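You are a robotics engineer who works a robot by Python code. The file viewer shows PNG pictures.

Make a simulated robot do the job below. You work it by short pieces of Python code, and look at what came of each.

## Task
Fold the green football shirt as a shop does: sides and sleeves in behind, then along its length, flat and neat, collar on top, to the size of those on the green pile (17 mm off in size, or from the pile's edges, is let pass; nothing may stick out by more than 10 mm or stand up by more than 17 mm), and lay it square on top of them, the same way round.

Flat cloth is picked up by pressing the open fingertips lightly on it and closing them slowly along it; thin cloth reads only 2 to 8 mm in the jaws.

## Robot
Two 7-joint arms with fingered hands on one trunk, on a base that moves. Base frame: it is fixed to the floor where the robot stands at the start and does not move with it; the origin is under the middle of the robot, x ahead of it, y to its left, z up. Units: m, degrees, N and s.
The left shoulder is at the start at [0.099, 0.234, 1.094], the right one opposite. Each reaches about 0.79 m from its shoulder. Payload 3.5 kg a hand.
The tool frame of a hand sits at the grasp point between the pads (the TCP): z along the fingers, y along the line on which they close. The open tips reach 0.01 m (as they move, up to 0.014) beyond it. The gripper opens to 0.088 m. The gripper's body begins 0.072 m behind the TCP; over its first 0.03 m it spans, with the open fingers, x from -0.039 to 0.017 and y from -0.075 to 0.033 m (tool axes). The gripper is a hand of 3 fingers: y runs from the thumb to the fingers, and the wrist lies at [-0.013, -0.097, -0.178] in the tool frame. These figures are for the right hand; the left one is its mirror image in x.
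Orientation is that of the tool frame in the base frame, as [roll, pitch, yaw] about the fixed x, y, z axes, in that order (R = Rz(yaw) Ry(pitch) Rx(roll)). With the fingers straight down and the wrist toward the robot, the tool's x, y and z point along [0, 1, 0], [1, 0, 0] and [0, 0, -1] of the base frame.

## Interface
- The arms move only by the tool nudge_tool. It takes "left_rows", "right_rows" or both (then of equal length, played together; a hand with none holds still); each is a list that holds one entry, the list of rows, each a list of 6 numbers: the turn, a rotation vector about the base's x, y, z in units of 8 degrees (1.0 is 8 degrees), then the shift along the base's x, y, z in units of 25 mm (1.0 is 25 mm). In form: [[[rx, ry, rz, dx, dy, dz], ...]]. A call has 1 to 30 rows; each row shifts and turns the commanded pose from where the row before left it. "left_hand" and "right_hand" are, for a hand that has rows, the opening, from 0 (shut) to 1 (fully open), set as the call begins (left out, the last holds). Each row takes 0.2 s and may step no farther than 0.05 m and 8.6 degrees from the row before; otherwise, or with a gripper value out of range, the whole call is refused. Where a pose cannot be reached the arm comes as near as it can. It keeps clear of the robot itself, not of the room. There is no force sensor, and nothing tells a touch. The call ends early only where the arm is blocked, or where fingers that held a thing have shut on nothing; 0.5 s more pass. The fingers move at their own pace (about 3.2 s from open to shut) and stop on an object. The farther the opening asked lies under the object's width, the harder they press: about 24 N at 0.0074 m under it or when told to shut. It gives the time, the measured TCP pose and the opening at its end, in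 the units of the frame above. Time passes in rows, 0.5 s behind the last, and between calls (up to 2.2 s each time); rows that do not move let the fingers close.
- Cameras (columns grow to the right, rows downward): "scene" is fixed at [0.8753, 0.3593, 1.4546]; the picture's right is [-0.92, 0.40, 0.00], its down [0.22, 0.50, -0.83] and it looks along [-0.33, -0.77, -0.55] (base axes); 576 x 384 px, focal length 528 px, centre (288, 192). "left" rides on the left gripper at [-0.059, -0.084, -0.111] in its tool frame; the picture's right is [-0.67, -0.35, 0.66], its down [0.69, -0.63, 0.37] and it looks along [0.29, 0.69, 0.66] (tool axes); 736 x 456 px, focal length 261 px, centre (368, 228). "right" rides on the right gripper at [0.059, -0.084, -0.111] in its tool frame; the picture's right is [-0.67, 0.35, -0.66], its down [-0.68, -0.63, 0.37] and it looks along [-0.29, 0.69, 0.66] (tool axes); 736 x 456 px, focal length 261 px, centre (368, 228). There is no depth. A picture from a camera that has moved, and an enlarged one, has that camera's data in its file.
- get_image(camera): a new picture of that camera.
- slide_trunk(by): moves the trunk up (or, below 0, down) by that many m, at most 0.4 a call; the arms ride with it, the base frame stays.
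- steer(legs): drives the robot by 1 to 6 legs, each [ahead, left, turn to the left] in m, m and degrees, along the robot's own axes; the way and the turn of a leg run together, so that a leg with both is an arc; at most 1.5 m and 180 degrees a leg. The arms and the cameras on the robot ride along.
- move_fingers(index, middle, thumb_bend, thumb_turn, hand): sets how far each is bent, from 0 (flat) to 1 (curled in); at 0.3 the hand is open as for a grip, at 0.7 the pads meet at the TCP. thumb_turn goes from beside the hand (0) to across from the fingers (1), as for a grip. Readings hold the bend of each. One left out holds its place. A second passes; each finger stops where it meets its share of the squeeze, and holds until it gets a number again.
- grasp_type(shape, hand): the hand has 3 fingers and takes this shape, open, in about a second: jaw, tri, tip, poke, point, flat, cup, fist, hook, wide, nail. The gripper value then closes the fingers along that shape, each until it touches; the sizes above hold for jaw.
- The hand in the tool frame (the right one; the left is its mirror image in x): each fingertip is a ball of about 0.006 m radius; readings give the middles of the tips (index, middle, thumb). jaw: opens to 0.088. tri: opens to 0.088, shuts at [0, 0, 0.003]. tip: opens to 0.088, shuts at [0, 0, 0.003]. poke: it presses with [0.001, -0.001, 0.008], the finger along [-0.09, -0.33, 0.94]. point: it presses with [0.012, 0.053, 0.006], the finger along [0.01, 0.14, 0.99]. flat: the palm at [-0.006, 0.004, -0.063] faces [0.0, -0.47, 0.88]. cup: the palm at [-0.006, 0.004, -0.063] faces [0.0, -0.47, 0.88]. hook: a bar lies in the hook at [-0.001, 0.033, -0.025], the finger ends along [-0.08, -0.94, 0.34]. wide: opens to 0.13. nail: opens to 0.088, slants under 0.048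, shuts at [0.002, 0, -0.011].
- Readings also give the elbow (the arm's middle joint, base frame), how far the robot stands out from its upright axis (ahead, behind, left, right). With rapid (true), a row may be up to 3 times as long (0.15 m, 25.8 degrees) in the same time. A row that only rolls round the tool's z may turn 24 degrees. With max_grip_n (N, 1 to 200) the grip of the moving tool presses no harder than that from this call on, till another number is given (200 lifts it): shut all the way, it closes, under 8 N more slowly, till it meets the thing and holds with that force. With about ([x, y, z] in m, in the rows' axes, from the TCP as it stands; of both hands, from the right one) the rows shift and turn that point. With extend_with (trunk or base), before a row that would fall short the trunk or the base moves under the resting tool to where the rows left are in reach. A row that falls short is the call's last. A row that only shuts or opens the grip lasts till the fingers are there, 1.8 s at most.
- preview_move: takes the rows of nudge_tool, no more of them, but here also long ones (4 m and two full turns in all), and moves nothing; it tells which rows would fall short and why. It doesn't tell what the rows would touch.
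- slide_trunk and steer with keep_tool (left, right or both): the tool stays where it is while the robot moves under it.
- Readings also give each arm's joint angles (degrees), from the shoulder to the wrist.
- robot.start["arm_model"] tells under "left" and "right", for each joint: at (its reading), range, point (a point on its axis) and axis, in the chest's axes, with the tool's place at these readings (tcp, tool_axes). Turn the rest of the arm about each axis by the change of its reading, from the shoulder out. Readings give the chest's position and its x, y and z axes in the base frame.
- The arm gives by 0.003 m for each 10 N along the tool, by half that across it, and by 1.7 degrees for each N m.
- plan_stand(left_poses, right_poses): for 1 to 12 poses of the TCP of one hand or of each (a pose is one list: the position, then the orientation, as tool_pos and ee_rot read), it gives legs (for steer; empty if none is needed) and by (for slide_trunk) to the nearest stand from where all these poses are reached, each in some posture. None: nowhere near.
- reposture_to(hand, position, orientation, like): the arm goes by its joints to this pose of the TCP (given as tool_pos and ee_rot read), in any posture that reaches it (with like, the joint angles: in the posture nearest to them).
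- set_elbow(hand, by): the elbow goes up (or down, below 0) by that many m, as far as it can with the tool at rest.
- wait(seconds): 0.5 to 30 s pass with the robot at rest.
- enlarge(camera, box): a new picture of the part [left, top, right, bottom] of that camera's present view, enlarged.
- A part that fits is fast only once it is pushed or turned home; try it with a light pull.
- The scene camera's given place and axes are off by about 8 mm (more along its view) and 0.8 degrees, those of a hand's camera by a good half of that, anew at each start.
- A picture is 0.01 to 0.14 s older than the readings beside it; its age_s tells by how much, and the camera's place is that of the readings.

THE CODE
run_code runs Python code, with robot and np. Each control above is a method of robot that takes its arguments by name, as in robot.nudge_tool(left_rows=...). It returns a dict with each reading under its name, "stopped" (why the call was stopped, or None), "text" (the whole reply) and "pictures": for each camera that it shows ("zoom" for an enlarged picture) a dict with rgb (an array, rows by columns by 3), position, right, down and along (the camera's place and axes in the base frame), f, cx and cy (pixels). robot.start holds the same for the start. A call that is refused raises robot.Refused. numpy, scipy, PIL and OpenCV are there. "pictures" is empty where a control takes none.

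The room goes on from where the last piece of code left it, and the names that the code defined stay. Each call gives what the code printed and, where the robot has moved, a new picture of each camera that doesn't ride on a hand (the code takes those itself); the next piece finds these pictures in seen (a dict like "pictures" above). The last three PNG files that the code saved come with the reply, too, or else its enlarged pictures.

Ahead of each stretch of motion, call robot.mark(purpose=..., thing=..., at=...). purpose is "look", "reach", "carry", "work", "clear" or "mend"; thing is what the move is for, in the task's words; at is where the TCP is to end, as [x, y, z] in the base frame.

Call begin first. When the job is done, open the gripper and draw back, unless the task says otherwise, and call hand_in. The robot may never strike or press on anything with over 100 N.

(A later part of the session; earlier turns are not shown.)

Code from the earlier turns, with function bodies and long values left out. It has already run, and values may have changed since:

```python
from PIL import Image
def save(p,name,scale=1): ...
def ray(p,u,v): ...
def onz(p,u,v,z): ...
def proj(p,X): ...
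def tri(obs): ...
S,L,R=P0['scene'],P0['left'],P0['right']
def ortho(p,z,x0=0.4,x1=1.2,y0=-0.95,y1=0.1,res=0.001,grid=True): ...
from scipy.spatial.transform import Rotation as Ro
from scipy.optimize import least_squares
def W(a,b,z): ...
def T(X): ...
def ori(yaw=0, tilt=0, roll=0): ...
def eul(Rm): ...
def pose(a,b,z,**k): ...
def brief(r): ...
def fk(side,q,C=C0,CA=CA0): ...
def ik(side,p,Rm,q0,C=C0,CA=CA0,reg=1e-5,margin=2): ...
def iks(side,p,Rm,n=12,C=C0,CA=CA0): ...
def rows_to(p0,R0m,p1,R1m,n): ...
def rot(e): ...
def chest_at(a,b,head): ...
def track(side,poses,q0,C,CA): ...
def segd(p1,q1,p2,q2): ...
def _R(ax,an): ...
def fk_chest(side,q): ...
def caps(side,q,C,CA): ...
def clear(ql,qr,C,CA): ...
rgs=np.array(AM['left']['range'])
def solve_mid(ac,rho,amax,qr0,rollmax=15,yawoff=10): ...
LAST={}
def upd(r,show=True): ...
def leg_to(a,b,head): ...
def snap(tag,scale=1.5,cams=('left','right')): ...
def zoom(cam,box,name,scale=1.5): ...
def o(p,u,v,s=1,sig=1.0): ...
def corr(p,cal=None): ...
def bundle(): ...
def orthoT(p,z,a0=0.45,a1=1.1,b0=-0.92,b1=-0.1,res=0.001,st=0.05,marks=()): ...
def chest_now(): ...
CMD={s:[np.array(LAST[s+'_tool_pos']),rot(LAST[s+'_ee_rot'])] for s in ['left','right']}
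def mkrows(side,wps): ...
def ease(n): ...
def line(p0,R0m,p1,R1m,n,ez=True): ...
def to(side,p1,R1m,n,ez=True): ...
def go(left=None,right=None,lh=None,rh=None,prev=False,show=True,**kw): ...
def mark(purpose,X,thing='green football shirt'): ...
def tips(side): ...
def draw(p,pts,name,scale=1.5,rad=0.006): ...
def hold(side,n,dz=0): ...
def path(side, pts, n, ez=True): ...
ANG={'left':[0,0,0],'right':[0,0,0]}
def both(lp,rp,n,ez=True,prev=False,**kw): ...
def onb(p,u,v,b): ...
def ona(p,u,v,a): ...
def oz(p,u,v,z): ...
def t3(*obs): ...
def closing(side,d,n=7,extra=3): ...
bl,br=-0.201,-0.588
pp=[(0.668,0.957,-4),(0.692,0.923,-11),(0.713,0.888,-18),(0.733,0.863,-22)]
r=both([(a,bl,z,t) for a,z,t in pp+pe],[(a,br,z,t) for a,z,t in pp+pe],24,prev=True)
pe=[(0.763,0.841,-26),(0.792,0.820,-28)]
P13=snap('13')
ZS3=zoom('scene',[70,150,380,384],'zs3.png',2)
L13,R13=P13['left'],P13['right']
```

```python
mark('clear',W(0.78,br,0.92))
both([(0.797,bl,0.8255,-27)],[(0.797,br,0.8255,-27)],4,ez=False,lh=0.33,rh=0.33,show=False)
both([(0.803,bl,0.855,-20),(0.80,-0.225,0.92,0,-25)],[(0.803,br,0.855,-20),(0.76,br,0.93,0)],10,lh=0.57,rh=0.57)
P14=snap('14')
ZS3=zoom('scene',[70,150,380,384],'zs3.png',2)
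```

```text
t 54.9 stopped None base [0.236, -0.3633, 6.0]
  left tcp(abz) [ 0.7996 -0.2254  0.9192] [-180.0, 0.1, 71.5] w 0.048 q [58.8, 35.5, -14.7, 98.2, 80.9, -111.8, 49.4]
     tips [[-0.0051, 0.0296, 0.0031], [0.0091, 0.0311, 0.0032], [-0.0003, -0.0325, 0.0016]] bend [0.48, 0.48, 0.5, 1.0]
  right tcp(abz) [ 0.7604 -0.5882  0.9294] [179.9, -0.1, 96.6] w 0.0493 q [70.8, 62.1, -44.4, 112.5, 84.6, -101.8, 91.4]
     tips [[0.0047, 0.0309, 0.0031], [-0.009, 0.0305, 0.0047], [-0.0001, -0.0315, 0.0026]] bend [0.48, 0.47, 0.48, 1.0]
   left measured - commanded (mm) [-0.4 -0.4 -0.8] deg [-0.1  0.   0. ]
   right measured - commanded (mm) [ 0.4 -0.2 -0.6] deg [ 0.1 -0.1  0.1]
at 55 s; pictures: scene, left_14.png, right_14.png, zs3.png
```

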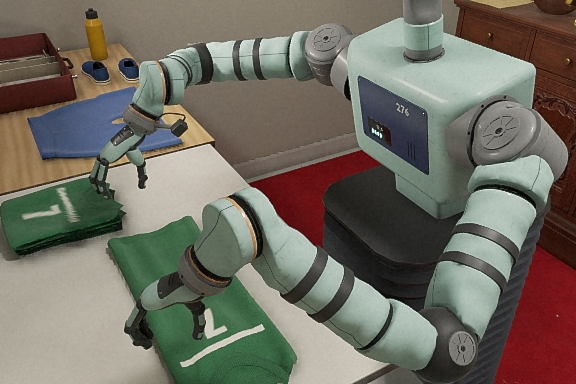

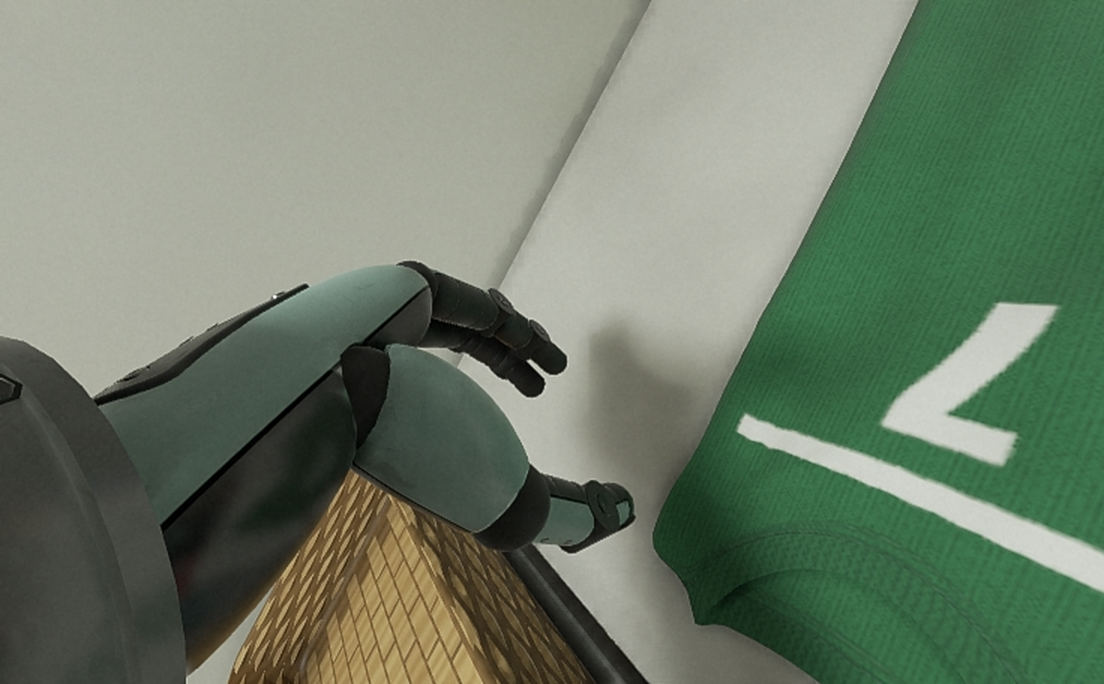

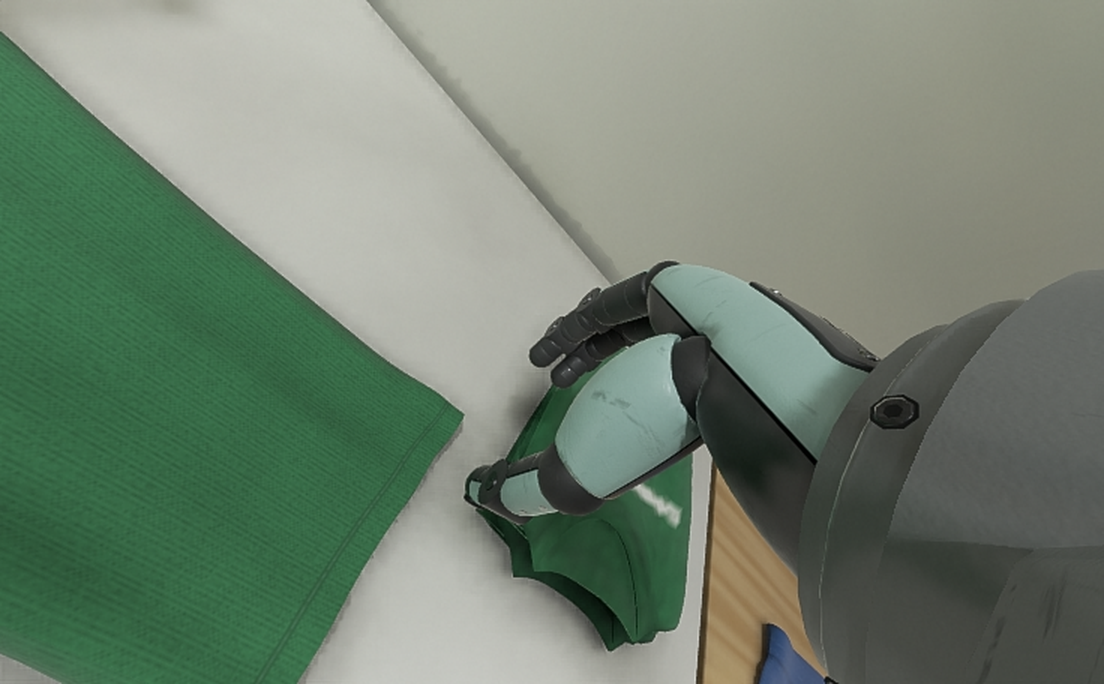

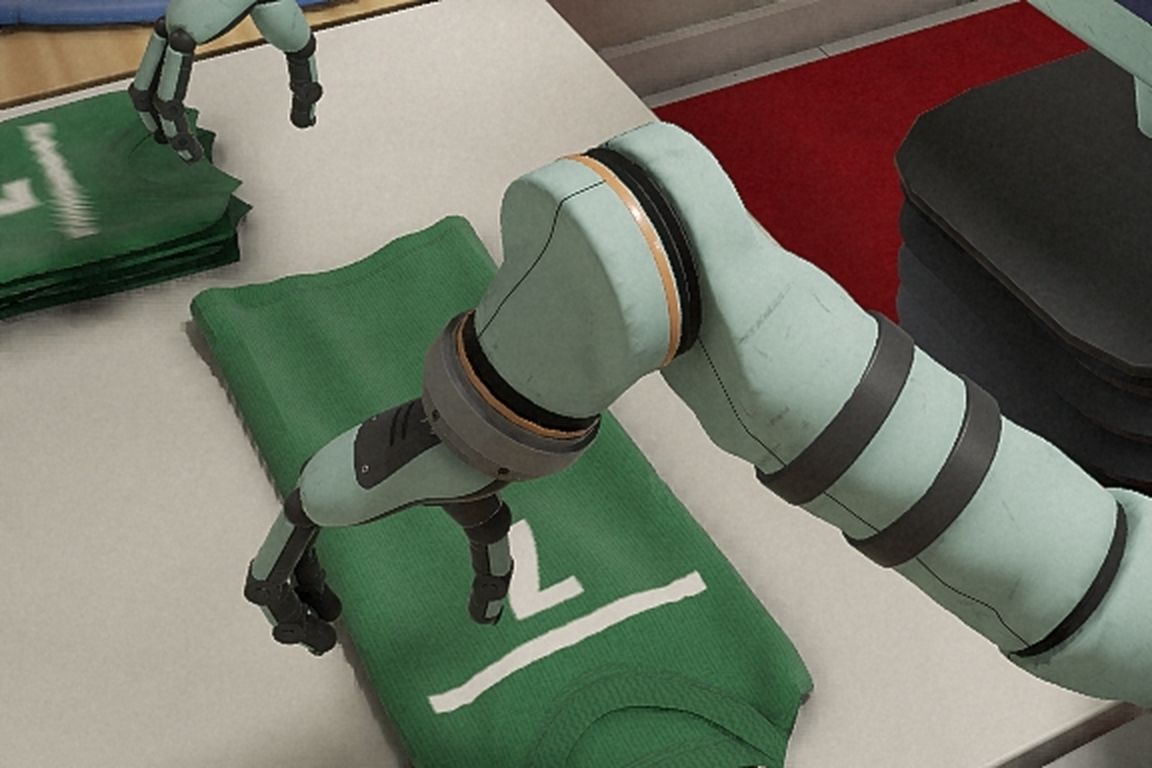

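```python
L14,R14=P14['left'],P14['right']
k=dict(a0=0.58,a1=0.86,b0=-0.64,b1=-0.12,res=0.0005,st=0.02)
Image.fromarray(np.vstack([orthoT(ZS3,0.812,**k),np.maximum(orthoT(L14,0.812,**k)*(np.arange(1040)<560)[None,:,None],orthoT(R14,0.812,**k)*(np.arange(1040)>=560)[None,:,None]).astype(np.uint8)])).save('o14.png')
print('bar far up',t3((ZS3,437/2,714/2),(L14,737/1.5,431/1.5)),'bar far low',t3((ZS3,428/2,698/2),(L14,746/1.5,414/1.5)))
print('7 top near',t3((ZS3,583/2,590/2),(L14,1007/1.5,466/1.5)),'7 top far',t3((ZS3,519/2,619/2),(L14,881/1.5,426/1.5)))
print('7 foot near',t3((ZS3,526/2,520/2),(L14,1058/1.5,306/1.5)))
print('hem far',t3((ZS3,190/2,303/2),(R14,464/1.5,414/1.5)))
print('collar far',oz(L14,697/1.5,623/1.5,0.808))
```

```text
bar far up (array([ 0.7854, -0.2532,  0.8162]), [[-0.4, -0.1], [0.3, 0.5]]) bar far low (array([ 0.7855, -0.2632,  0.8161]), [[0.0, 0.0], [-0.0, -0.0]])
7 top near (array([ 0.7014, -0.281 ,  0.8224]), [[0.2, -0.0], [-0.4, -0.3]]) 7 top far (array([ 0.7348, -0.2792,  0.8231]), [[-0.1, -0.0], [0.2, 0.2]])
7 foot near (array([ 0.7053, -0.3437,  0.8151]), [[-0.6, -0.2], [1.1, 0.9]])
hem far (array([ 0.8069, -0.5994,  0.8153]), [[0.2, 0.1], [0.3, -0.1]])
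collar far [ 0.767  -0.1632  0.808 ]
at 55 s; pictures: o14.png
```

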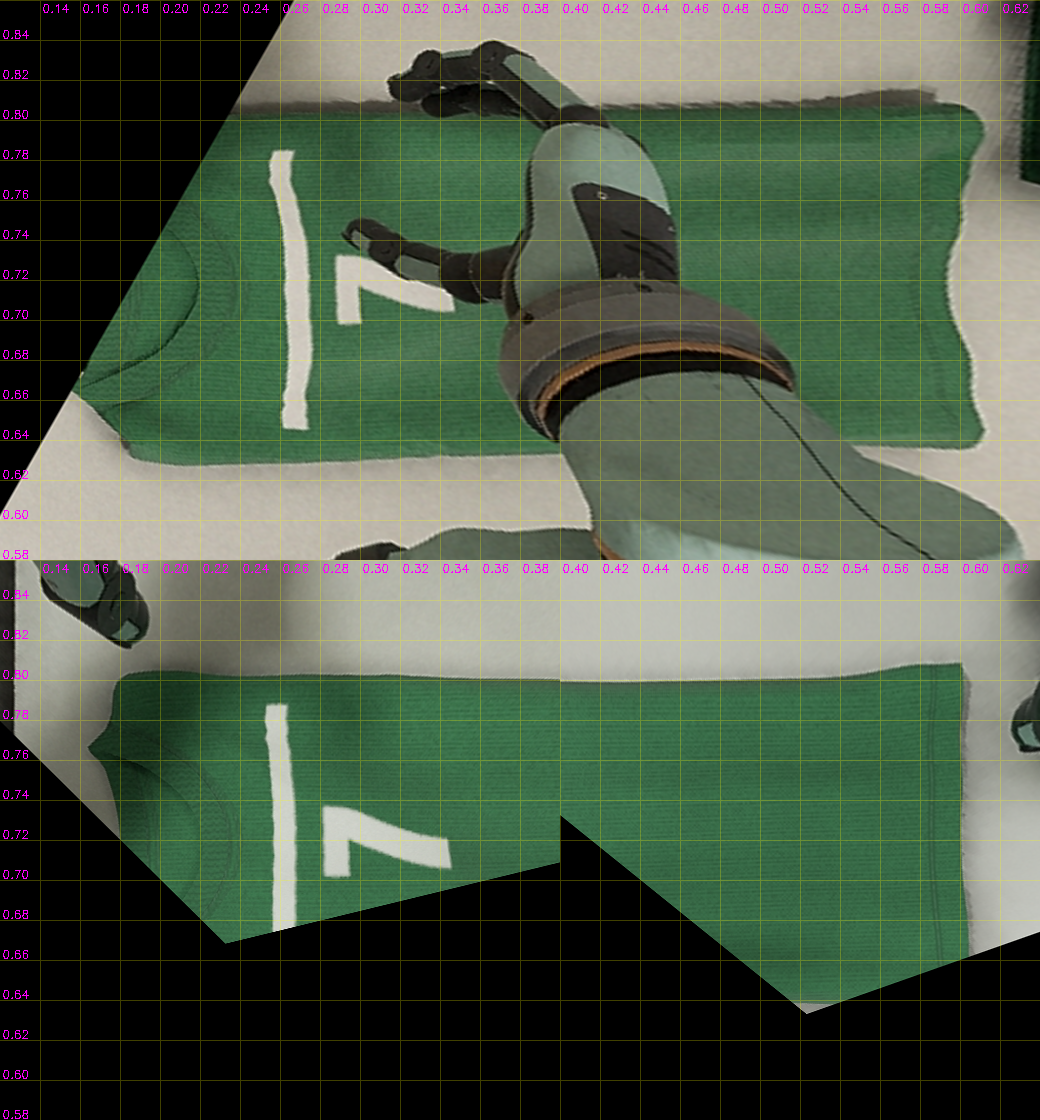

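```python
# column corner seen at two base places
for z in [0.8,0.85,0.9,0.95]:
    p0=onz(corr(S),538,249,z); p1=onz(corr(S),324,192,z); d=p1[:2]-np.array([0.236,-0.3633]); c,s=np.cos(np.radians(6.3)),np.sin(np.radians(6.3))
    print(z,p0[:2],[c*d[0]+s*d[1],-s*d[0]+c*d[1]],'front-left', np.round(T(onz(corr(S),372,252,z))[:2]-[0.193,-0.388],3))
C,CA=chest_now()
def best(side,P,Rm,q0,C,CA,w=0.3,want=25,stay=0.02):
    def f(q):
        pp,RR,_=fk(side,q,C,CA); mg=np.minimum(q-rgs[:,0],rgs[:,1]-q)
        return np.concatenate([3000*(pp-P),600*Ro.from_matrix(RR@Rm.T).as_rotvec(),w*np.maximum(0,want-mg),stay*(q-np.array(q0))])
    r=least_squares(f,np.clip(q0,rgs[:,0]+1,rgs[:,1]-1),bounds=(rgs[:,0],rgs[:,1]),max_nfev=60)
    return r.x,np.linalg.norm(r.fun[:6])/3000
def seq(steps,ql,qr):
    for name,(C,CA),lp,rp in steps:
        ql,el=best('left',W(*lp[:3]),ori(tilt=lp[3],yaw=lp[4],roll=lp[5]),ql,C,CA)
        qr,er=best('right',W(*rp[:3]),ori(tilt=rp[3],yaw=rp[4],roll=rp[5]),qr,C,CA)
        print(f'{name:10s} L {el:.3f}',np.round(ql).astype(int).tolist(),f'R {er:.3f}',np.round(qr).astype(int).tolist(),'clear %.3f'%clear(ql,qr,C,CA),'elb',np.round(T(fk('left',ql,C,CA)[2][3]),2),np.round(T(fk('right',qr,C,CA)[2][3]),2))
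    return ql,qr
def pair(a,b,z,psi,tilt=0,half=0.068,yo=8,ro=9):
    # psi: turn of the grip line from the pinch (0) to the pile (90)
    n=np.array([np.cos(np.radians(psi)),np.sin(np.radians(psi))])
    return (a+half*n[0],b+half*n[1],z,tilt,-90+psi-yo,-ro),(a-half*n[0],b-half*n[1],z,tilt,-90+psi+yo,ro)
print(ori(yaw=-90,roll=-9)[:,2])
now=(C,CA); pile=chest_at(0.24,-0.70,0)
steps=[('grasp',now,*pair(0.718,-0.383,0.813,0)),('lift',now,*pair(0.718,-0.383,0.93,0)),('lift',now,*pair(0.718,-0.383,1.05,0)),('turn45',now,*pair(0.72,-0.40,1.07,45)),('turn90',now,*pair(0.72,-0.42,1.07,90)),
 ('pile hi',pile,*pair(0.76,-0.733,1.05,90)),('mid',pile,*pair(0.86,-0.733,0.95,90,-10)),('end0',pile,*pair(0.955,-0.733,0.86,90,0)),('end-12',pile,*pair(0.955,-0.733,0.86,90,-12)),('end-20',pile,*pair(0.955,-0.733,0.86,90,-20))]
_=seq(steps,[74,33,-45,56,124,-92,-25],[116,2,-105,80,-126,117,-39])
```

```text
0.8 [ 0.1079 -0.1787] [np.float64(0.1441913522196026), np.float64(-0.17479863169666413)] front-left [0.179 0.047]
0.85 [ 0.1668 -0.1373] [np.float64(0.18792480749672222), np.float64(-0.11139651021053716)] front-left [0.221 0.093]
0.9 [ 0.2258 -0.096 ] [np.float64(0.231658262773842), np.float64(-0.047994388724409975)] front-left [0.262 0.139]
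0.95 [ 0.2848 -0.0546] [np.float64(0.2753917180509617), np.float64(0.015407732761716985)] front-left [0.303 0.185]
[-0.1554 -0.0177 -0.9877]
grasp      L 0.000 [83, 18, -46, 38, 126, -100, -36] R 0.000 [115, 12, -106, 88, -126, 115, -38] clear 0.019 elb [ 0.58 -0.17  1.  ] [ 0.58 -0.54  1.13]
lift       L 0.000 [92, 24, -46, 45, 137, -109, -21] R 0.000 [129, 20, -101, 92, -119, 123, -48] clear 0.017 elb [ 0.59 -0.15  1.06] [ 0.56 -0.55  1.22]
lift       L 0.000 [104, 20, -30, 35, 139, -130, -6] R 0.000 [143, 24, -101, 87, -113, 132, -65] clear -0.003 elb [ 0.59 -0.18  1.12] [ 0.52 -0.56  1.29]
turn45     L 0.000 [89, 37, -29, 81, 116, -110, 42] R 0.000 [141, 51, -97, 113, -122, 106, -86] clear 0.028 elb [ 0.58 -0.08  1.07] [ 0.51 -0.7   1.3 ]
turn90     L 0.000 [96, 47, -45, 107, 106, -116, 109] R 0.000 [127, 69, -91, 112, -112, 73, -130] clear 0.028 elb [ 0.57 -0.05  1.12] [ 0.49 -0.79  1.25]
pile hi    L 0.000 [94, 46, -46, 110, 104, -115, 110] R 0.000 [126, 70, -92, 116, -115, 71, -127] clear 0.028 elb [ 0.62 -0.35  1.11] [ 0.54 -1.11  1.24]
mid        L 0.000 [88, 34, -48, 79, 93, -102, 83] R 0.000 [111, 54, -93, 85, -106, 65, -145] clear 0.022 elb [ 0.63 -0.4   1.05] [ 0.6  -1.05  1.18]
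end0       L 0.000 [85, 25, -53, 53, 72, -70, 59] R 0.000 [101, 40, -95, 61, -106, 45, -147] clear 0.028 elb [ 0.63 -0.44  1.02] [ 0.63 -1.01  1.11]
end-12     L 0.000 [95, 14, -51, 24, 87, -76, 44] R 0.000 [102, 31, -95, 40, -90, 61, -172] clear 0.021 elb [ 0.63 -0.51  1.06] [ 0.64 -0.96  1.1 ]
end-20     L 0.016 [100, 10, -60, 11, 101, -78, 39] R 0.019 [102, 29, -96, 38, -90, 67, -172] clear 0.017 elb [ 0.63 -0.54  1.07] [ 0.64 -0.95  1.1 ]
at 55 s; pictures: none, as the robot has not moved
```

```python
def pair(a,b,z,psi,tilt=0,half=0.073,rl=8,rr=14):
    n=np.array([np.cos(np.radians(psi)),np.sin(np.radians(psi))])
    return (a+half*n[0],b+half*n[1],z,tilt,-90+psi,-rl),(a-half*n[0],b-half*n[1],z,tilt,-90+psi,rr)
def best2(lp,rp,ql,qr,C,CA):
    def f(x):
        out=[]
        for side,q,p,q0 in [('left',x[:7],lp,ql),('right',x[7:],rp,qr)]:
            pp,RR,_=fk(side,q,C,CA); mg=np.minimum(q-rgs[:,0],rgs[:,1]-q)
            out+=[3000*(pp-W(*p[:3])),600*Ro.from_matrix(RR@ori(tilt=p[3],yaw=p[4],roll=p[5]).T).as_rotvec(),0.3*np.maximum(0,20-mg),0.02*(q-q0)]
        out.append([300*max(0,0.04-armclear(x[:7],x[7:],C,CA))])
        return np.concatenate(out)
    r=least_squares(f,np.clip(np.r_[ql,qr],np.r_[rgs[:,0],rgs[:,0]]+1,np.r_[rgs[:,1],rgs[:,1]]-1),bounds=(np.r_[rgs[:,0],rgs[:,0]],np.r_[rgs[:,1],rgs[:,1]]),max_nfev=40)
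    return r.x[:7],r.x[7:],np.linalg.norm(r.fun[:6])/3000,np.linalg.norm(r.fun[20:26])/3000
def armclear(ql,qr,C,CA):
    cl,cr=caps('left',ql,C,CA),caps('right',qr,C,CA)
    return min(segd(a,b,c,d)-r1-r2 for i,(a,b,r1) in enumerate(cl) for j,(c,d,r2) in enumerate(cr) if not(i==5 and j==5))
def seq(steps,ql,qr):
    ql,qr=np.array(ql,float),np.array(qr,float); out=[]
    for name,(C,CA),lp,rp in steps:
        ql,qr,el,er=best2(lp,rp,ql,qr,C,CA); out.append((ql,qr))
        print(f'{name:8s} L {el:.3f}',np.round(ql).astype(int).tolist(),f'R {er:.3f}',np.round(qr).astype(int).tolist(),'clear %.3f'%armclear(ql,qr,C,CA),'elb',np.round(T(fk('left',ql,C,CA)[2][3]),2),np.round(T(fk('right',qr,C,CA)[2][3]),2))
    return out
for nm,st_ in [('now',now),('closer',chest_at(0.235,-0.39,-3))]:
    for rl,rr in [(8,14),(3,18)]:
        print(nm,rl,rr)
        _=seq([('grasp',st_,*pair(0.718,-0.383,0.813,0,rl=rl,rr=rr)),('lift',st_,*pair(0.718,-0.383,0.93,0,rl=rl,rr=rr)),('lift',st_,*pair(0.705,-0.383,1.04,0,rl=rl,rr=rr))],[74,33,-45,56,124,-92,-25],[116,2,-105,80,-126,117,-39])
print('natural branch')
for st_ in [(0.2,-0.2,-30),(0.2,-0.12,-38),(0.23,-0.3,-25)]:
    print(st_); c_=chest_at(*st_)
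    _=seq([('grasp',c_,*pair(0.718,-0.383,0.813,0)),('lift',c_,*pair(0.718,-0.383,1.04,0))],[80,37,-51,32,125,-76,-24],[123,-3,-127,58,120,-74,152])
```

```text
now 8 14
grasp    L 0.000 [86, 26, -65, 47, 136, -82, -35] R 0.000 [114, 11, -105, 87, -127, 118, -29] clear 0.040 elb [ 0.59 -0.14  1.02] [ 0.58 -0.53  1.13]
lift     L 0.000 [96, 32, -65, 53, 144, -90, -23] R 0.000 [128, 18, -100, 92, -120, 126, -39] clear 0.040 elb [ 0.59 -0.12  1.09] [ 0.56 -0.55  1.22]
lift     L 0.000 [104, 33, -56, 53, 148, -104, -9] R 0.000 [142, 24, -99, 91, -114, 134, -52] clear 0.032 elb [ 0.59 -0.13  1.13] [ 0.52 -0.56  1.29]
now 3 18
grasp    L 0.000 [79, 26, -52, 55, 120, -84, -30] R 0.000 [114, 11, -106, 89, -129, 119, -25] clear 0.040 elb [ 0.58 -0.12  0.99] [ 0.58 -0.53  1.13]
lift     L 0.000 [92, 33, -58, 60, 133, -88, -21] R 0.000 [128, 18, -100, 94, -122, 126, -34] clear 0.040 elb [ 0.59 -0.11  1.07] [ 0.56 -0.55  1.22]
lift     L 0.000 [104, 37, -60, 60, 145, -96, -12] R 0.000 [142, 24, -99, 93, -116, 134, -47] clear 0.038 elb [ 0.59 -0.11  1.14] [ 0.52 -0.56  1.29]
closer 8 14
grasp    L 0.000 [72, 32, -48, 71, 119, -87, -18] R 0.000 [115, 8, -103, 92, -127, 120, -25] clear 0.052 elb [ 0.62 -0.09  0.97] [ 0.61 -0.53  1.13]
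lift     L 0.000 [83, 38, -47, 75, 130, -95, -6] R 0.000 [129, 16, -97, 97, -120, 128, -34] clear 0.052 elb [ 0.63 -0.09  1.04] [ 0.59 -0.55  1.22]
lift     L 0.000 [95, 42, -47, 75, 142, -103, 4] R 0.000 [143, 22, -94, 95, -113, 136, -47] clear 0.054 elb [ 0.64 -0.09  1.1 ] [ 0.55 -0.56  1.29]
closer 3 18
grasp    L 0.000 [70, 34, -47, 76, 113, -84, -17] R 0.000 [115, 7, -104, 94, -130, 121, -21] clear 0.051 elb [ 0.61 -0.08  0.97] [ 0.61 -0.53  1.13]
lift     L 0.000 [82, 39, -46, 80, 124, -92, -6] R 0.000 [129, 15, -97, 99, -122, 128, -30] clear 0.052 elb [ 0.63 -0.08  1.03] [ 0.59 -0.55  1.22]
lift     L 0.000 [94, 43, -46, 80, 136, -100, 3] R 0.000 [143, 22, -94, 98, -115, 136, -43] clear 0.053 elb [ 0.64 -0.08  1.1 ] [ 0.55 -0.56  1.29]
natural branch
(0.2, -0.2, -30)
grasp    L 0.000 [71, 49, -55, 75, 115, -68, -9] R 0.000 [150, -16, -143, 85, 144, -53, 171] clear 0.081 elb [ 0.69 -0.03  1.  ] [ 0.42 -0.33  1.21]
lift     L 0.000 [93, 55, -50, 74, 133, -93, 11] R 0.000 [163, 12, -125, 87, 151, -86, 167] clear 0.076 elb [ 0.7  -0.05  1.12] [ 0.36 -0.41  1.34]
(0.2, -0.12, -38)
grasp    L 0.000 [72, 49, -55, 71, 113, -65, -5] R 0.000 [143, -9, -140, 83, 129, -55, 170] clear 0.081 elb [ 0.71 -0.02  1.01] [ 0.42 -0.32  1.21]
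lift     L 0.000 [94, 55, -52, 70, 130, -90, 13] R 0.000 [158, 15, -124, 84, 143, -82, 158] clear 0.080 elb [ 0.72 -0.04  1.12] [ 0.34 -0.37  1.33]
(0.23, -0.3, -25)
grasp    L 0.000 [64, 58, -53, 91, 117, -67, -9] R 0.006 [160, -23, -137, 85, 161, -57, 172] clear 0.079 elb [ 0.69 -0.03  1.  ] [ 0.43 -0.36  1.21]
lift     L 0.000 [88, 66, -48, 90, 139, -92, 11] R 0.008 [170, 6, -122, 86, 164, -90, 172] clear 0.075 elb [ 0.71 -0.04  1.12] [ 0.39 -0.44  1.34]
at 55 s; pictures: none, as the robot has not moved
```

```python
q0=np.array(LAST['right_joint angles']); qL=np.array(LAST['left_joint angles'])
for tgt in [(0.66,-0.50,0.93,-50,10),(0.645,-0.43,0.90,-80,14)]:
    q1,e=best('right',W(*tgt[:3]),ori(yaw=tgt[3],roll=tgt[4]),[125,25,-100,95,-122,115,-55],C,CA); print(tgt,np.round(q1),e)
    for s in np.linspace(0,1,11):
        q=q0+(q1-q0)*s; p,Rm,pts=fk('right',q,C,CA)
        print('  ',round(s,1),np.round(T(p),2),np.round(Rm[:,2],1),'clear %.3f'%clear(qL,q,C,CA),'off line %.2f'%np.linalg.norm(np.cross(p-CMD['right'][0],(W(*tgt[:3])-CMD['right'][0])/np.linalg.norm(W(*tgt[:3])-CMD['right'][0]))))
r=both([(0.791,-0.383,0.88,0,-90,-6),(0.791,-0.383,0.813,0,-90,-6)],None,12,prev=True)
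```

```text
(0.66, -0.5, 0.93, -50, 10) [ 134.   47. -114.  125. -129.   95.  -53.] 1.98150455887986e-05
   0.0 [ 0.76 -0.59  0.93] [ 0.  0. -1.] clear 0.237 off line 0.00
   0.1 [ 0.8  -0.53  0.97] [ 0.3  0.  -0.9] clear 0.208 off line 0.08
   0.2 [ 0.81 -0.47  1.03] [ 0.7  0.1 -0.7] clear 0.184 off line 0.16
   0.3 [ 0.79 -0.39  1.08] [ 0.8  0.3 -0.4] clear 0.133 off line 0.22
   0.4 [ 0.74 -0.33  1.1 ] [ 0.8  0.5 -0.1] clear 0.068 off line 0.25
   0.5 [ 0.66 -0.28  1.09] [0.6 0.8 0. ] clear 0.028 off line 0.23
   0.6 [ 0.6  -0.28  1.04] [0.2 1.  0. ] clear 0.052 off line 0.17
   0.7 [ 0.57 -0.3   0.97] [-0.1  1.  -0.2] clear 0.103 off line 0.10
   0.8 [ 0.57 -0.36  0.92] [-0.2  0.8 -0.6] clear 0.114 off line 0.05
   0.9 [ 0.61 -0.43  0.91] [-0.1  0.5 -0.9] clear 0.119 off line 0.03
   1.0 [ 0.66 -0.5   0.93] [ 0.1  0.1 -1. ] clear 0.130 off line 0.00
(0.645, -0.43, 0.9, -80, 14) [ 124.   27. -102.  106. -127.  120.  -37.] 5.073945826573705e-07
   0.0 [ 0.76 -0.59  0.93] [ 0.  0. -1.] clear 0.237 off line 0.00
   0.1 [ 0.8  -0.52  0.97] [ 0.3  0.1 -0.9] clear 0.199 off line 0.09
   0.2 [ 0.82 -0.44  1.02] [ 0.6  0.2 -0.8] clear 0.164 off line 0.17
   0.3 [ 0.79 -0.36  1.07] [ 0.7  0.4 -0.5] clear 0.098 off line 0.23
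   0.4 [ 0.73 -0.29  1.09] [ 0.7  0.7 -0.3] clear 0.029 off line 0.25
   0.5 [ 0.65 -0.24  1.07] [ 0.5  0.9 -0.2] clear 0.011 off line 0.22
   0.6 [ 0.58 -0.23  1.01] [ 0.2  1.  -0.2] clear 0.059 off line 0.16
   0.7 [ 0.55 -0.26  0.95] [-0.1  0.9 -0.4] clear 0.074 off line 0.08
   0.8 [ 0.56 -0.32  0.89] [-0.2  0.7 -0.7] clear 0.065 off line 0.01
   0.9 [ 0.6  -0.38  0.88] [-0.   0.4 -0.9] clear 0.059 off line 0.02
   1.0 [ 0.65 -0.43  0.9 ] [ 0.2  0.1 -1. ] clear 0.056 off line 0.00
every row is in reach
left fingertips at the last pose, as now bent (base frame): [[0.827, -0.322, 0.81], [0.841, -0.321, 0.809], [0.825, -0.259, 0.81]]
at 55 s; pictures: scene
```

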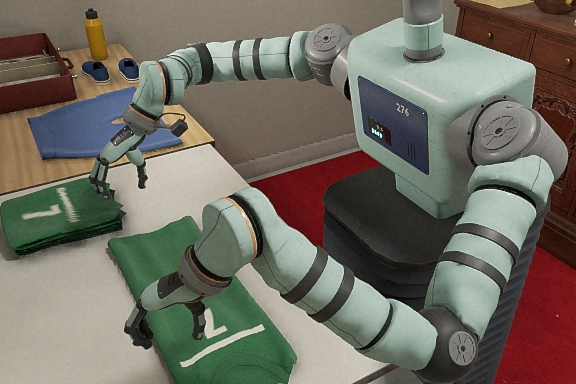

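```python
mark('reach',W(0.645,-0.383,0.813))
tgt=(0.675,-0.51,0.93,-45,10)
q1,e=best('right',W(*tgt[:3]),ori(yaw=tgt[3],roll=tgt[4]),[125,45,-105,120,-125,92,-62],C,CA); print(np.round(q1),e)
try:
    r=upd(robot.reposture_to(hand='right',position=[float(v) for v in W(*tgt[:3])],orientation=[float(v) for v in eul(ori(yaw=tgt[3],roll=tgt[4]))],like=[float(v) for v in q1]))
    CMD['right']=[W(*tgt[:3]),ori(yaw=tgt[3],roll=tgt[4])]; ANG['right']=[0,tgt[3],tgt[4]]
    r=both([(0.791,-0.383,0.88,0,-90,-6),(0.791,-0.383,0.813,0,-90,-6),(0.785,-0.383,1.04,0,-90,-6)],[(0.645,-0.383,0.88,0,-90,15),(0.645,-0.383,0.813,0,-90,15),(0.639,-0.383,1.04,0,-90,15)],28,prev=True)
except robot.Refused as ex: print('refused',ex)
```

```text
[ 138.   48. -121.  125. -127.   85.  -54.] 1.807383237463357e-05
t 58.8 stopped None base [0.236, -0.3633, 6.0]
  left tcp(abz) [ 0.7995 -0.2248  0.9192] [-180.0, 0.1, 71.6] w 0.048 q [58.8, 35.5, -14.7, 98.1, 80.9, -111.9, 49.5]
     tips [[-0.0051, 0.0296, 0.0031], [0.0091, 0.0311, 0.0032], [-0.0003, -0.0325, 0.0016]] bend [0.48, 0.48, 0.5, 1.0]
  right tcp(abz) [ 0.6754 -0.5099  0.9302] [179.8, -10.0, 51.5] w 0.0493 q [137.9, 47.6, -120.4, 124.8, -127.9, 85.2, -53.6]
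     tips [[0.0047, 0.0309, 0.0031], [-0.009, 0.0305, 0.0047], [-0.0001, -0.0315, 0.0026]] bend [0.48, 0.47, 0.48, 1.0]
every row is in reach
left fingertips at the last pose, as now bent (base frame): [[0.821, -0.322, 1.037], [0.835, -0.322, 1.036], [0.819, -0.26, 1.037]]
right fingertips at the last pose, as now bent (base frame): [[0.687, -0.339, 1.038], [0.674, -0.34, 1.034], [0.675, -0.277, 1.037]]
at 59 s; pictures: scene
```

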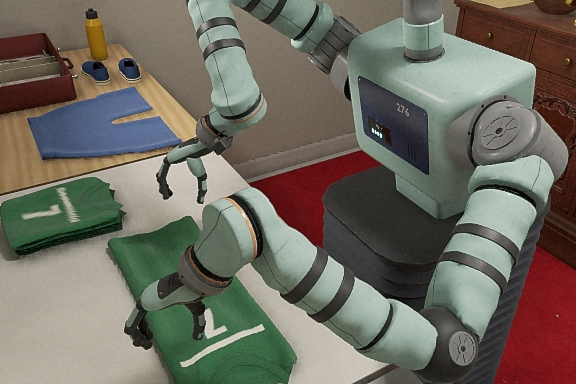

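```python
BM=-0.383
lp=[(0.793,-0.33,0.90,0,-72,-6),(0.791,BM,0.865,0,-90,-7),(0.791,BM,0.84,0,-90,-7)]
rp=[(0.652,-0.43,0.90,0,-76,14),(0.645,BM,0.865,-2,-90,15),(0.645,BM,0.84,-2,-90,15)]
ex=[pair(0.718,BM,0.813,0,rl=7,rr=15),pair(0.712,BM,1.04,0,rl=7,rr=15),pair(0.715,-0.40,1.07,45,rl=9,rr=13),pair(0.72,-0.42,1.08,90,rl=11,rr=11)]
r=both(lp+[e[0] for e in ex],rp+[e[1] for e in ex],30,prev=True)
if 'short' not in r['text']:
    mark('reach',W(0.645,BM,0.813))
    both(lp,rp,14)
    print([T(t) for t in tips('left')],[T(t) for t in tips('right')])
    P15=snap('15')
    ZS3=zoom('scene',[70,150,380,384],'zs3.png',2)
```

```text
every row is in reach
left fingertips at the last pose, as now bent (base frame): [[0.784, -0.266, 1.078], [0.784, -0.252, 1.075], [0.722, -0.268, 1.078]]
right fingertips at the last pose, as now bent (base frame): [[0.801, -0.399, 1.078], [0.803, -0.413, 1.074], [0.739, -0.411, 1.077]]
t 62.2 stopped None base [0.236, -0.3633, 6.0]
  left tcp(abz) [ 0.7902 -0.3825  0.8393] [179.9, 7.2, 6.7] w 0.048 q [74.0, 13.0, -17.9, 52.1, 103.0, -111.6, -18.2]
     tips [[-0.0051, 0.0296, 0.0031], [0.0091, 0.0311, 0.0032], [-0.0003, -0.0325, 0.0016]] bend [0.48, 0.48, 0.5, 1.0]
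  right tcp(abz) [ 0.6452 -0.3821  0.8403] [-177.9, -14.8, 6.0] w 0.0493 q [124.5, 11.6, -111.0, 90.9, -111.5, 106.2, -22.9]
     tips [[0.0047, 0.0309, 0.0031], [-0.009, 0.0305, 0.0047], [-0.0001, -0.0315, 0.0026]] bend [0.48, 0.47, 0.48, 1.0]
   left measured - commanded (mm) [-0.8  0.5 -0.7] deg [-0.1  0.2  0.2]
   right measured - commanded (mm) [0.2 0.9 0.3] deg [0.  0.2 0. ]
[array([ 0.7848, -0.4121,  0.8369]), array([ 0.7989, -0.4136,  0.835 ]), array([ 0.7896, -0.35  ,  0.8377])] [array([ 0.6505, -0.4129,  0.8374]), array([ 0.6377, -0.4123,  0.8324]), array([ 0.6457, -0.3505,  0.8389])]
at 62 s; pictures: scene, left_15.png, right_15.png, zs3.png
```

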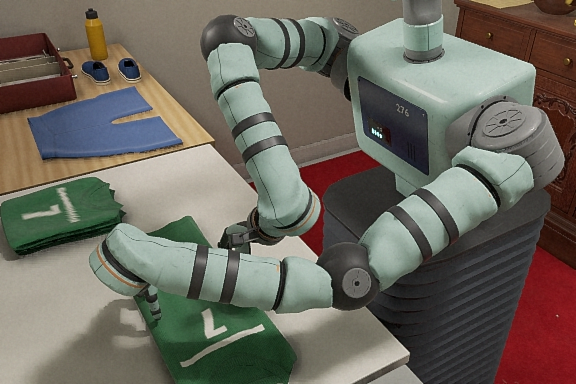

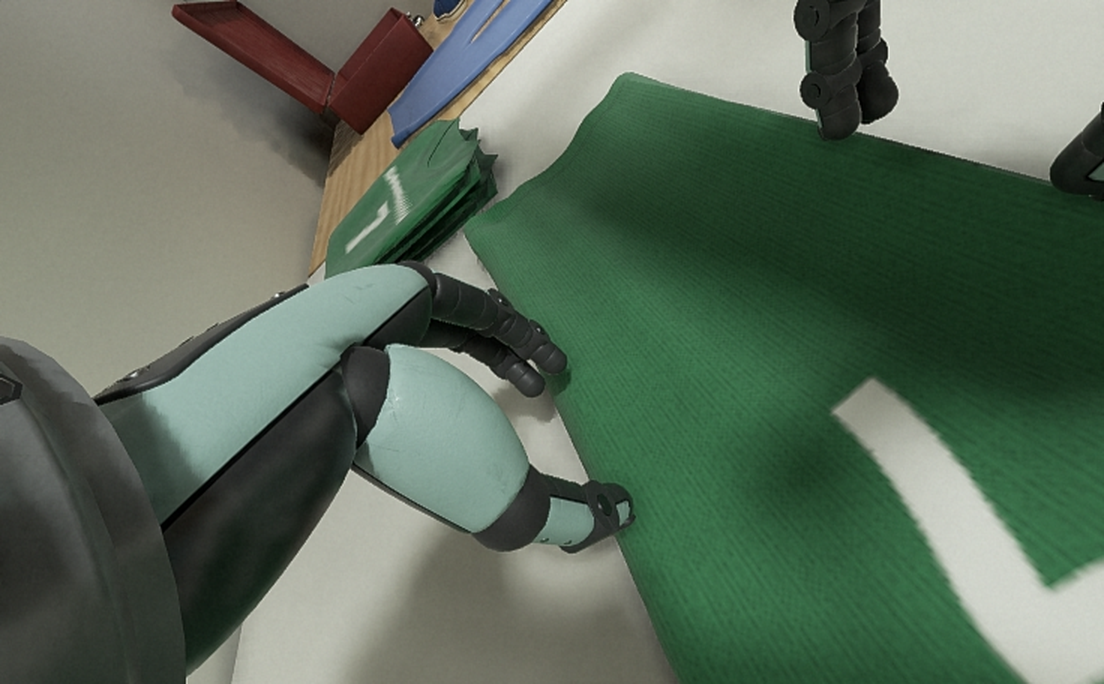

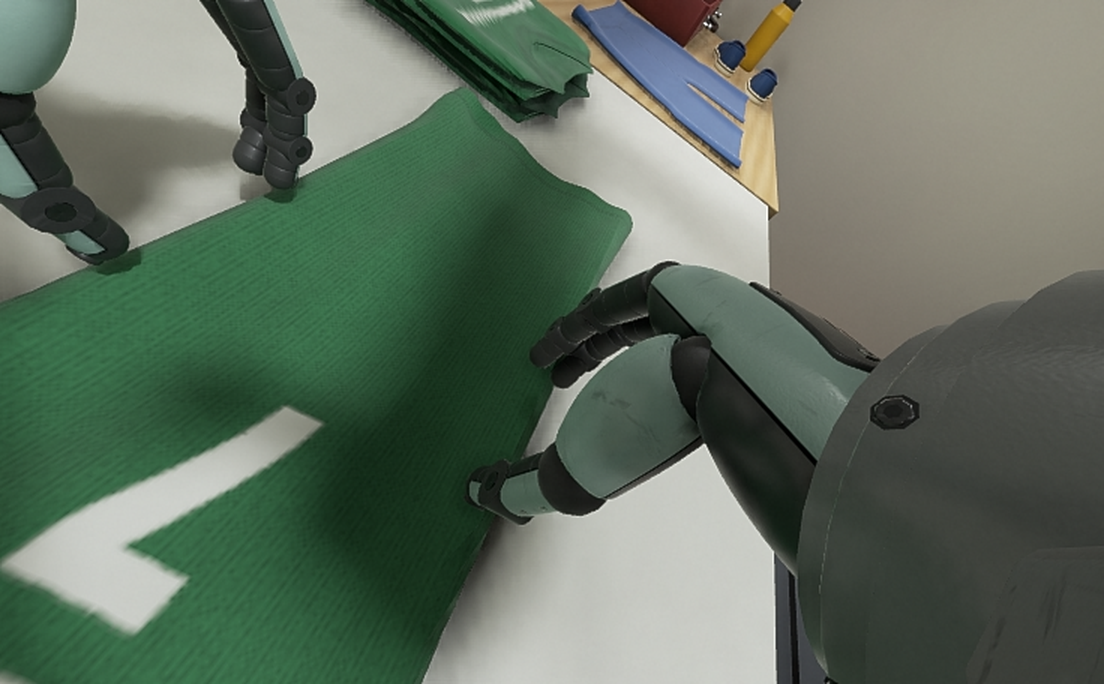

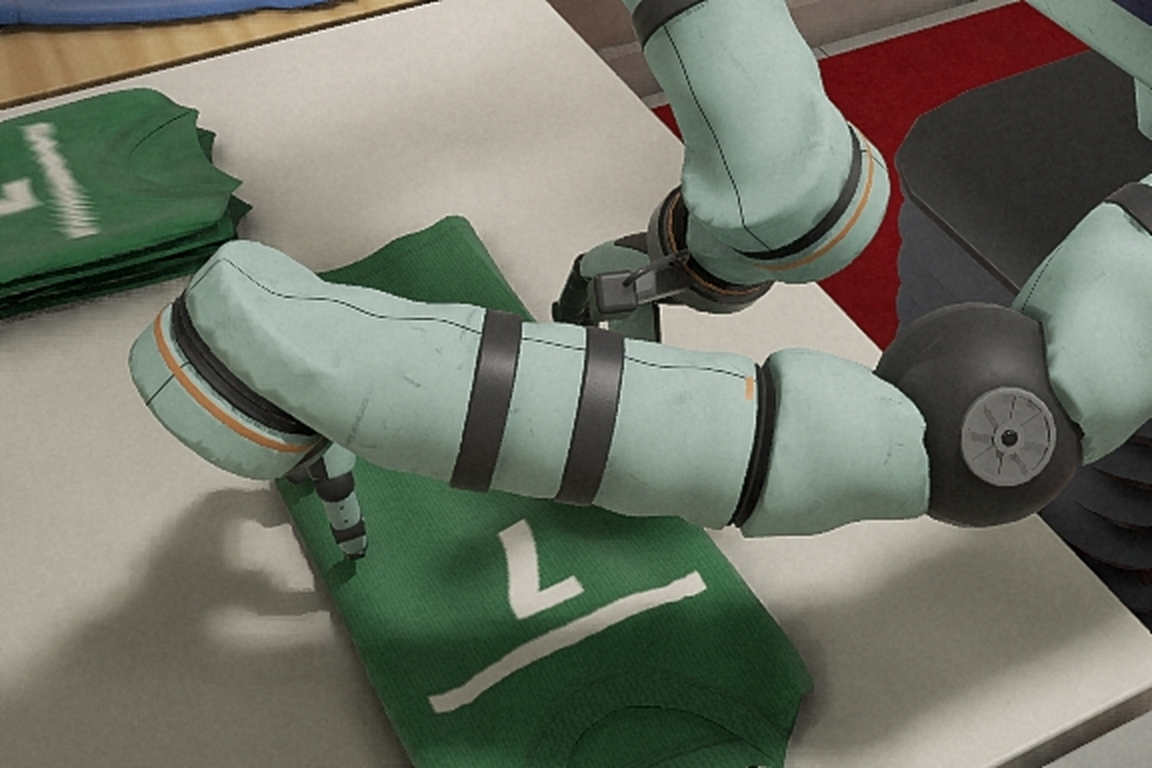

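```python
L15,R15=P15['left'],P15['right']
def edge_rays(p,pts,z): return [np.round(oz(p,u/1.5,v/1.5,z),4) for u,v in pts]
for z in [0.808,0.812,0.816]:
    print(z,'far edge L',edge_rays(L15,[(553,395),(586,465),(640,590)],z),'far edge R',edge_rays(R15,[(150,244),(230,210)],z))
    print(z,'near edge R',edge_rays(R15,[(548,400),(470,570)],z),'near edge L',edge_rays(L15,[(900,143),(1000,168)],z))
print('7 foot',t3((L15,871/1.5,377/1.5),(R15,323/1.5,424/1.5)),t3((L15,831/1.5,411/1.5),(R15,285/1.5,405/1.5)))
print('hem near',t3((L15,626/1.5,72/1.5),(R15,630/1.5,213/1.5)))
r=both([(0.788,BM,0.815,1,-90,-9)],[(0.648,BM,0.815,2.5,-90,11)],6,prev=True)
```

```text
0.808 far edge L [array([ 0.8017, -0.421 ,  0.808 ]), array([ 0.802, -0.381,  0.808]), array([ 0.8038, -0.3334,  0.808 ])] far edge R [array([ 0.8027, -0.3686,  0.808 ]), array([ 0.8016, -0.4012,  0.808 ])]
0.808 near edge R [array([ 0.6351, -0.4124,  0.808 ]), array([ 0.6332, -0.3305,  0.808 ])] near edge L [array([ 0.6313, -0.4097,  0.808 ]), array([ 0.6303, -0.3775,  0.808 ])]
0.812 far edge L [array([ 0.8002, -0.4177,  0.812 ]), array([ 0.8004, -0.3788,  0.812 ]), array([ 0.8022, -0.3326,  0.812 ])] far edge R [array([ 0.7995, -0.3669,  0.812 ]), array([ 0.7984, -0.3987,  0.812 ])]
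0.812 near edge R [array([ 0.6361, -0.4096,  0.812 ]), array([ 0.6342, -0.3297,  0.812 ])] near edge L [array([ 0.6345, -0.4067,  0.812 ]), array([ 0.6336, -0.3754,  0.812 ])]
0.816 far edge L [array([ 0.7987, -0.4144,  0.816 ]), array([ 0.7989, -0.3767,  0.816 ]), array([ 0.8007, -0.3318,  0.816 ])] far edge R [array([ 0.7963, -0.3652,  0.816 ]), array([ 0.7952, -0.3961,  0.816 ])]
0.816 near edge R [array([ 0.637 , -0.4068,  0.816 ]), array([ 0.6351, -0.3289,  0.816 ])] near edge L [array([ 0.6378, -0.4038,  0.816 ]), array([ 0.6369, -0.3734,  0.816 ])]
7 foot (array([ 0.7071, -0.3455,  0.8131]), [[1.2, 1.0], [0.7, -0.9]]) (array([ 0.7217, -0.3444,  0.812 ]), [[0.8, 0.8], [0.6, -0.7]])
hem near (array([ 0.6456, -0.5932,  0.8214]), [[-0.9, -0.9], [-0.5, 1.0]])
every row is in reach
left fingertips at the last pose, as now bent (base frame): [[0.824, -0.322, 0.813], [0.838, -0.321, 0.811], [0.822, -0.26, 0.812]]
right fingertips at the last pose, as now bent (base frame): [[0.696, -0.337, 0.814], [0.683, -0.339, 0.811], [0.684, -0.275, 0.811]]
at 62 s; pictures: scene
```

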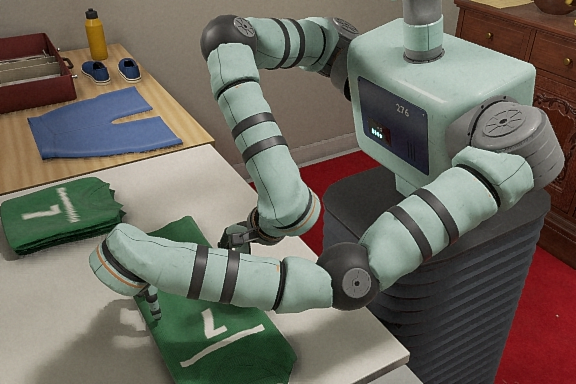

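```python
both([(0.787,BM,0.826,1,-90,-9),(0.787,BM,0.8115,1,-90,-9)],[(0.649,BM,0.828,2,-90,11),(0.649,BM,0.812,2,-90,11)],8,lh=0.62,rh=0.62)
print([T(t) for t in tips('left')],[T(t) for t in tips('right')])
P16=snap('16')
```

```text
t 64.3 stopped None base [0.236, -0.3633, 6.0]
  left tcp(abz) [ 0.7863 -0.3837  0.8135] [178.5, 8.9, 6.6] w 0.0528 q [72.6, 11.7, -17.4, 48.4, 101.9, -109.0, -22.7]
     tips [[-0.0046, 0.033, 0.0026], [0.0093, 0.0336, 0.003], [-0.0007, -0.0343, 0.0019]] bend [0.46, 0.46, 0.46, 0.99]
  right tcp(abz) [ 0.6484 -0.3826  0.8137] [177.7, -10.9, 6.7] w 0.0544 q [121.7, 6.5, -114.5, 82.5, -109.4, 108.1, -30.3]
     tips [[0.0056, 0.0332, 0.003], [-0.0088, 0.0335, 0.0028], [0.0006, -0.0329, 0.0028]] bend [0.45, 0.45, 0.45, 0.99]
   left measured - commanded (mm) [-0.7 -0.7  2. ] deg [-0.5 -0.2  0.3]
   right measured - commanded (mm) [-0.6  0.4  1.7] deg [-0.3  0.1 -0.2]
[array([ 0.7816, -0.4167,  0.8125]), array([ 0.7952, -0.4173,  0.81  ]), array([ 0.7851, -0.3494,  0.8108])] [array([ 0.6543, -0.4158,  0.8131]), array([ 0.6401, -0.4162,  0.8106]), array([ 0.6496, -0.3498,  0.8098])]
at 64 s; pictures: scene, left_16.png, right_16.png
```

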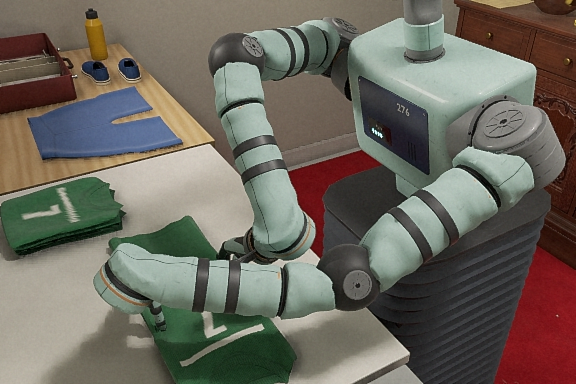

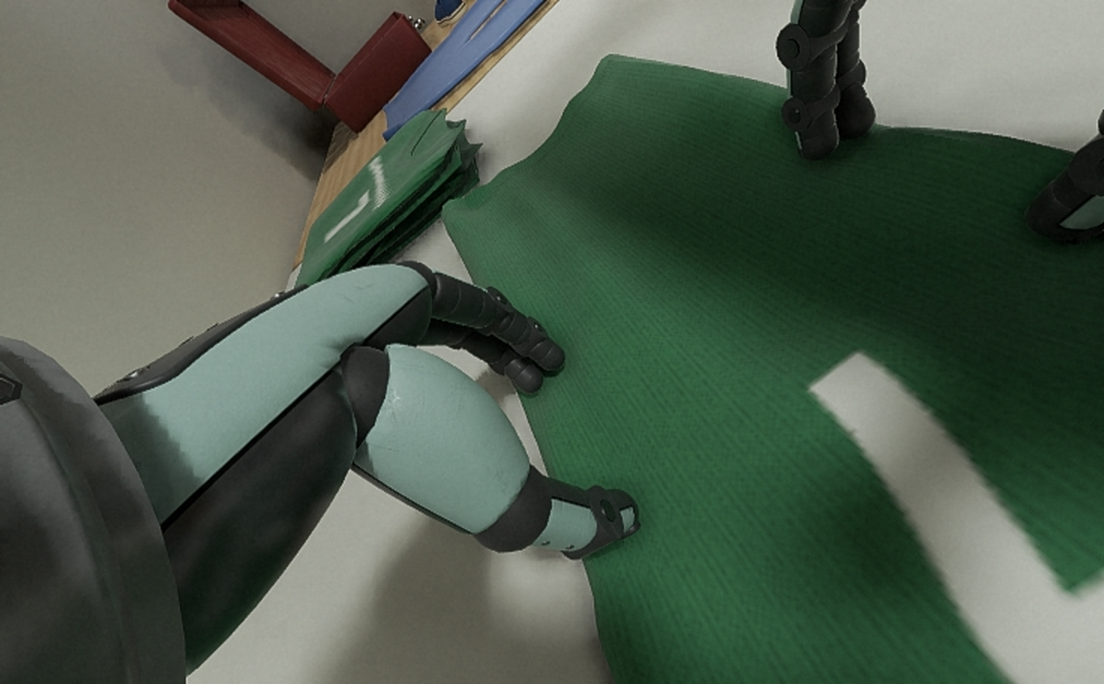

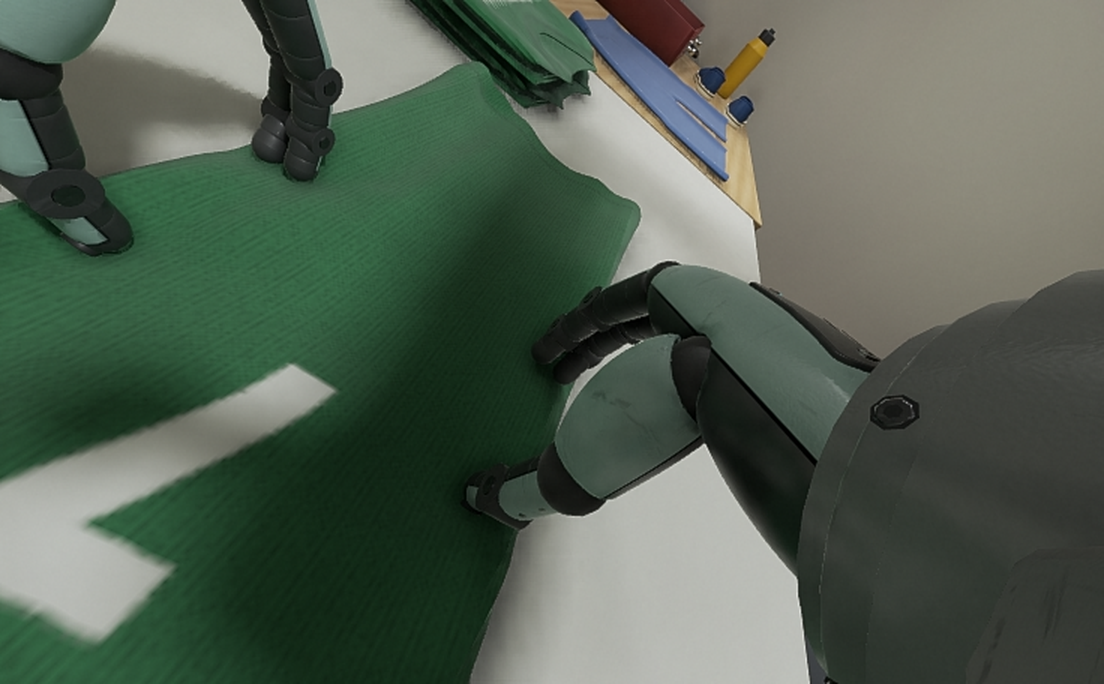

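```python
mark('work',W(0.649,BM,0.812))
go(left=hold('left',11,-0.0004),right=hold('right',11,-0.0004),lh=0,rh=0)
P17=snap('17')
```

```text
t 69.5 stopped None base [0.236, -0.3633, 6.0]
  left tcp(abz) [ 0.7859 -0.3834  0.8136] [178.6, 8.8, 6.6] w 0.0 q [72.6, 11.8, -17.5, 48.6, 101.9, -109.1, -22.5]
     tips [[-0.005, 0.0012, 0.0032], [0.0098, 0.0027, 0.0024], [-0.0002, -0.0148, 0.0032]] bend [0.71, 0.71, 0.63, 1.0]
  right tcp(abz) [ 0.6489 -0.3824  0.8134] [177.9, -11.0, 6.7] w 0.0 q [121.7, 6.6, -114.4, 82.6, -109.5, 107.9, -30.1]
     tips [[0.0061, 0.002, 0.0033], [-0.0079, 0.0027, 0.0019], [0.0003, -0.0114, 0.0034]] bend [0.7, 0.71, 0.65, 1.0]
   left measured - commanded (mm) [-1.1 -0.4  2.5] deg [-0.4 -0.2  0.3]
   right measured - commanded (mm) [-0.1  0.6  1.8] deg [-0.1 -0.  -0.2]
at 70 s; pictures: scene, left_17.png, right_17.png
```

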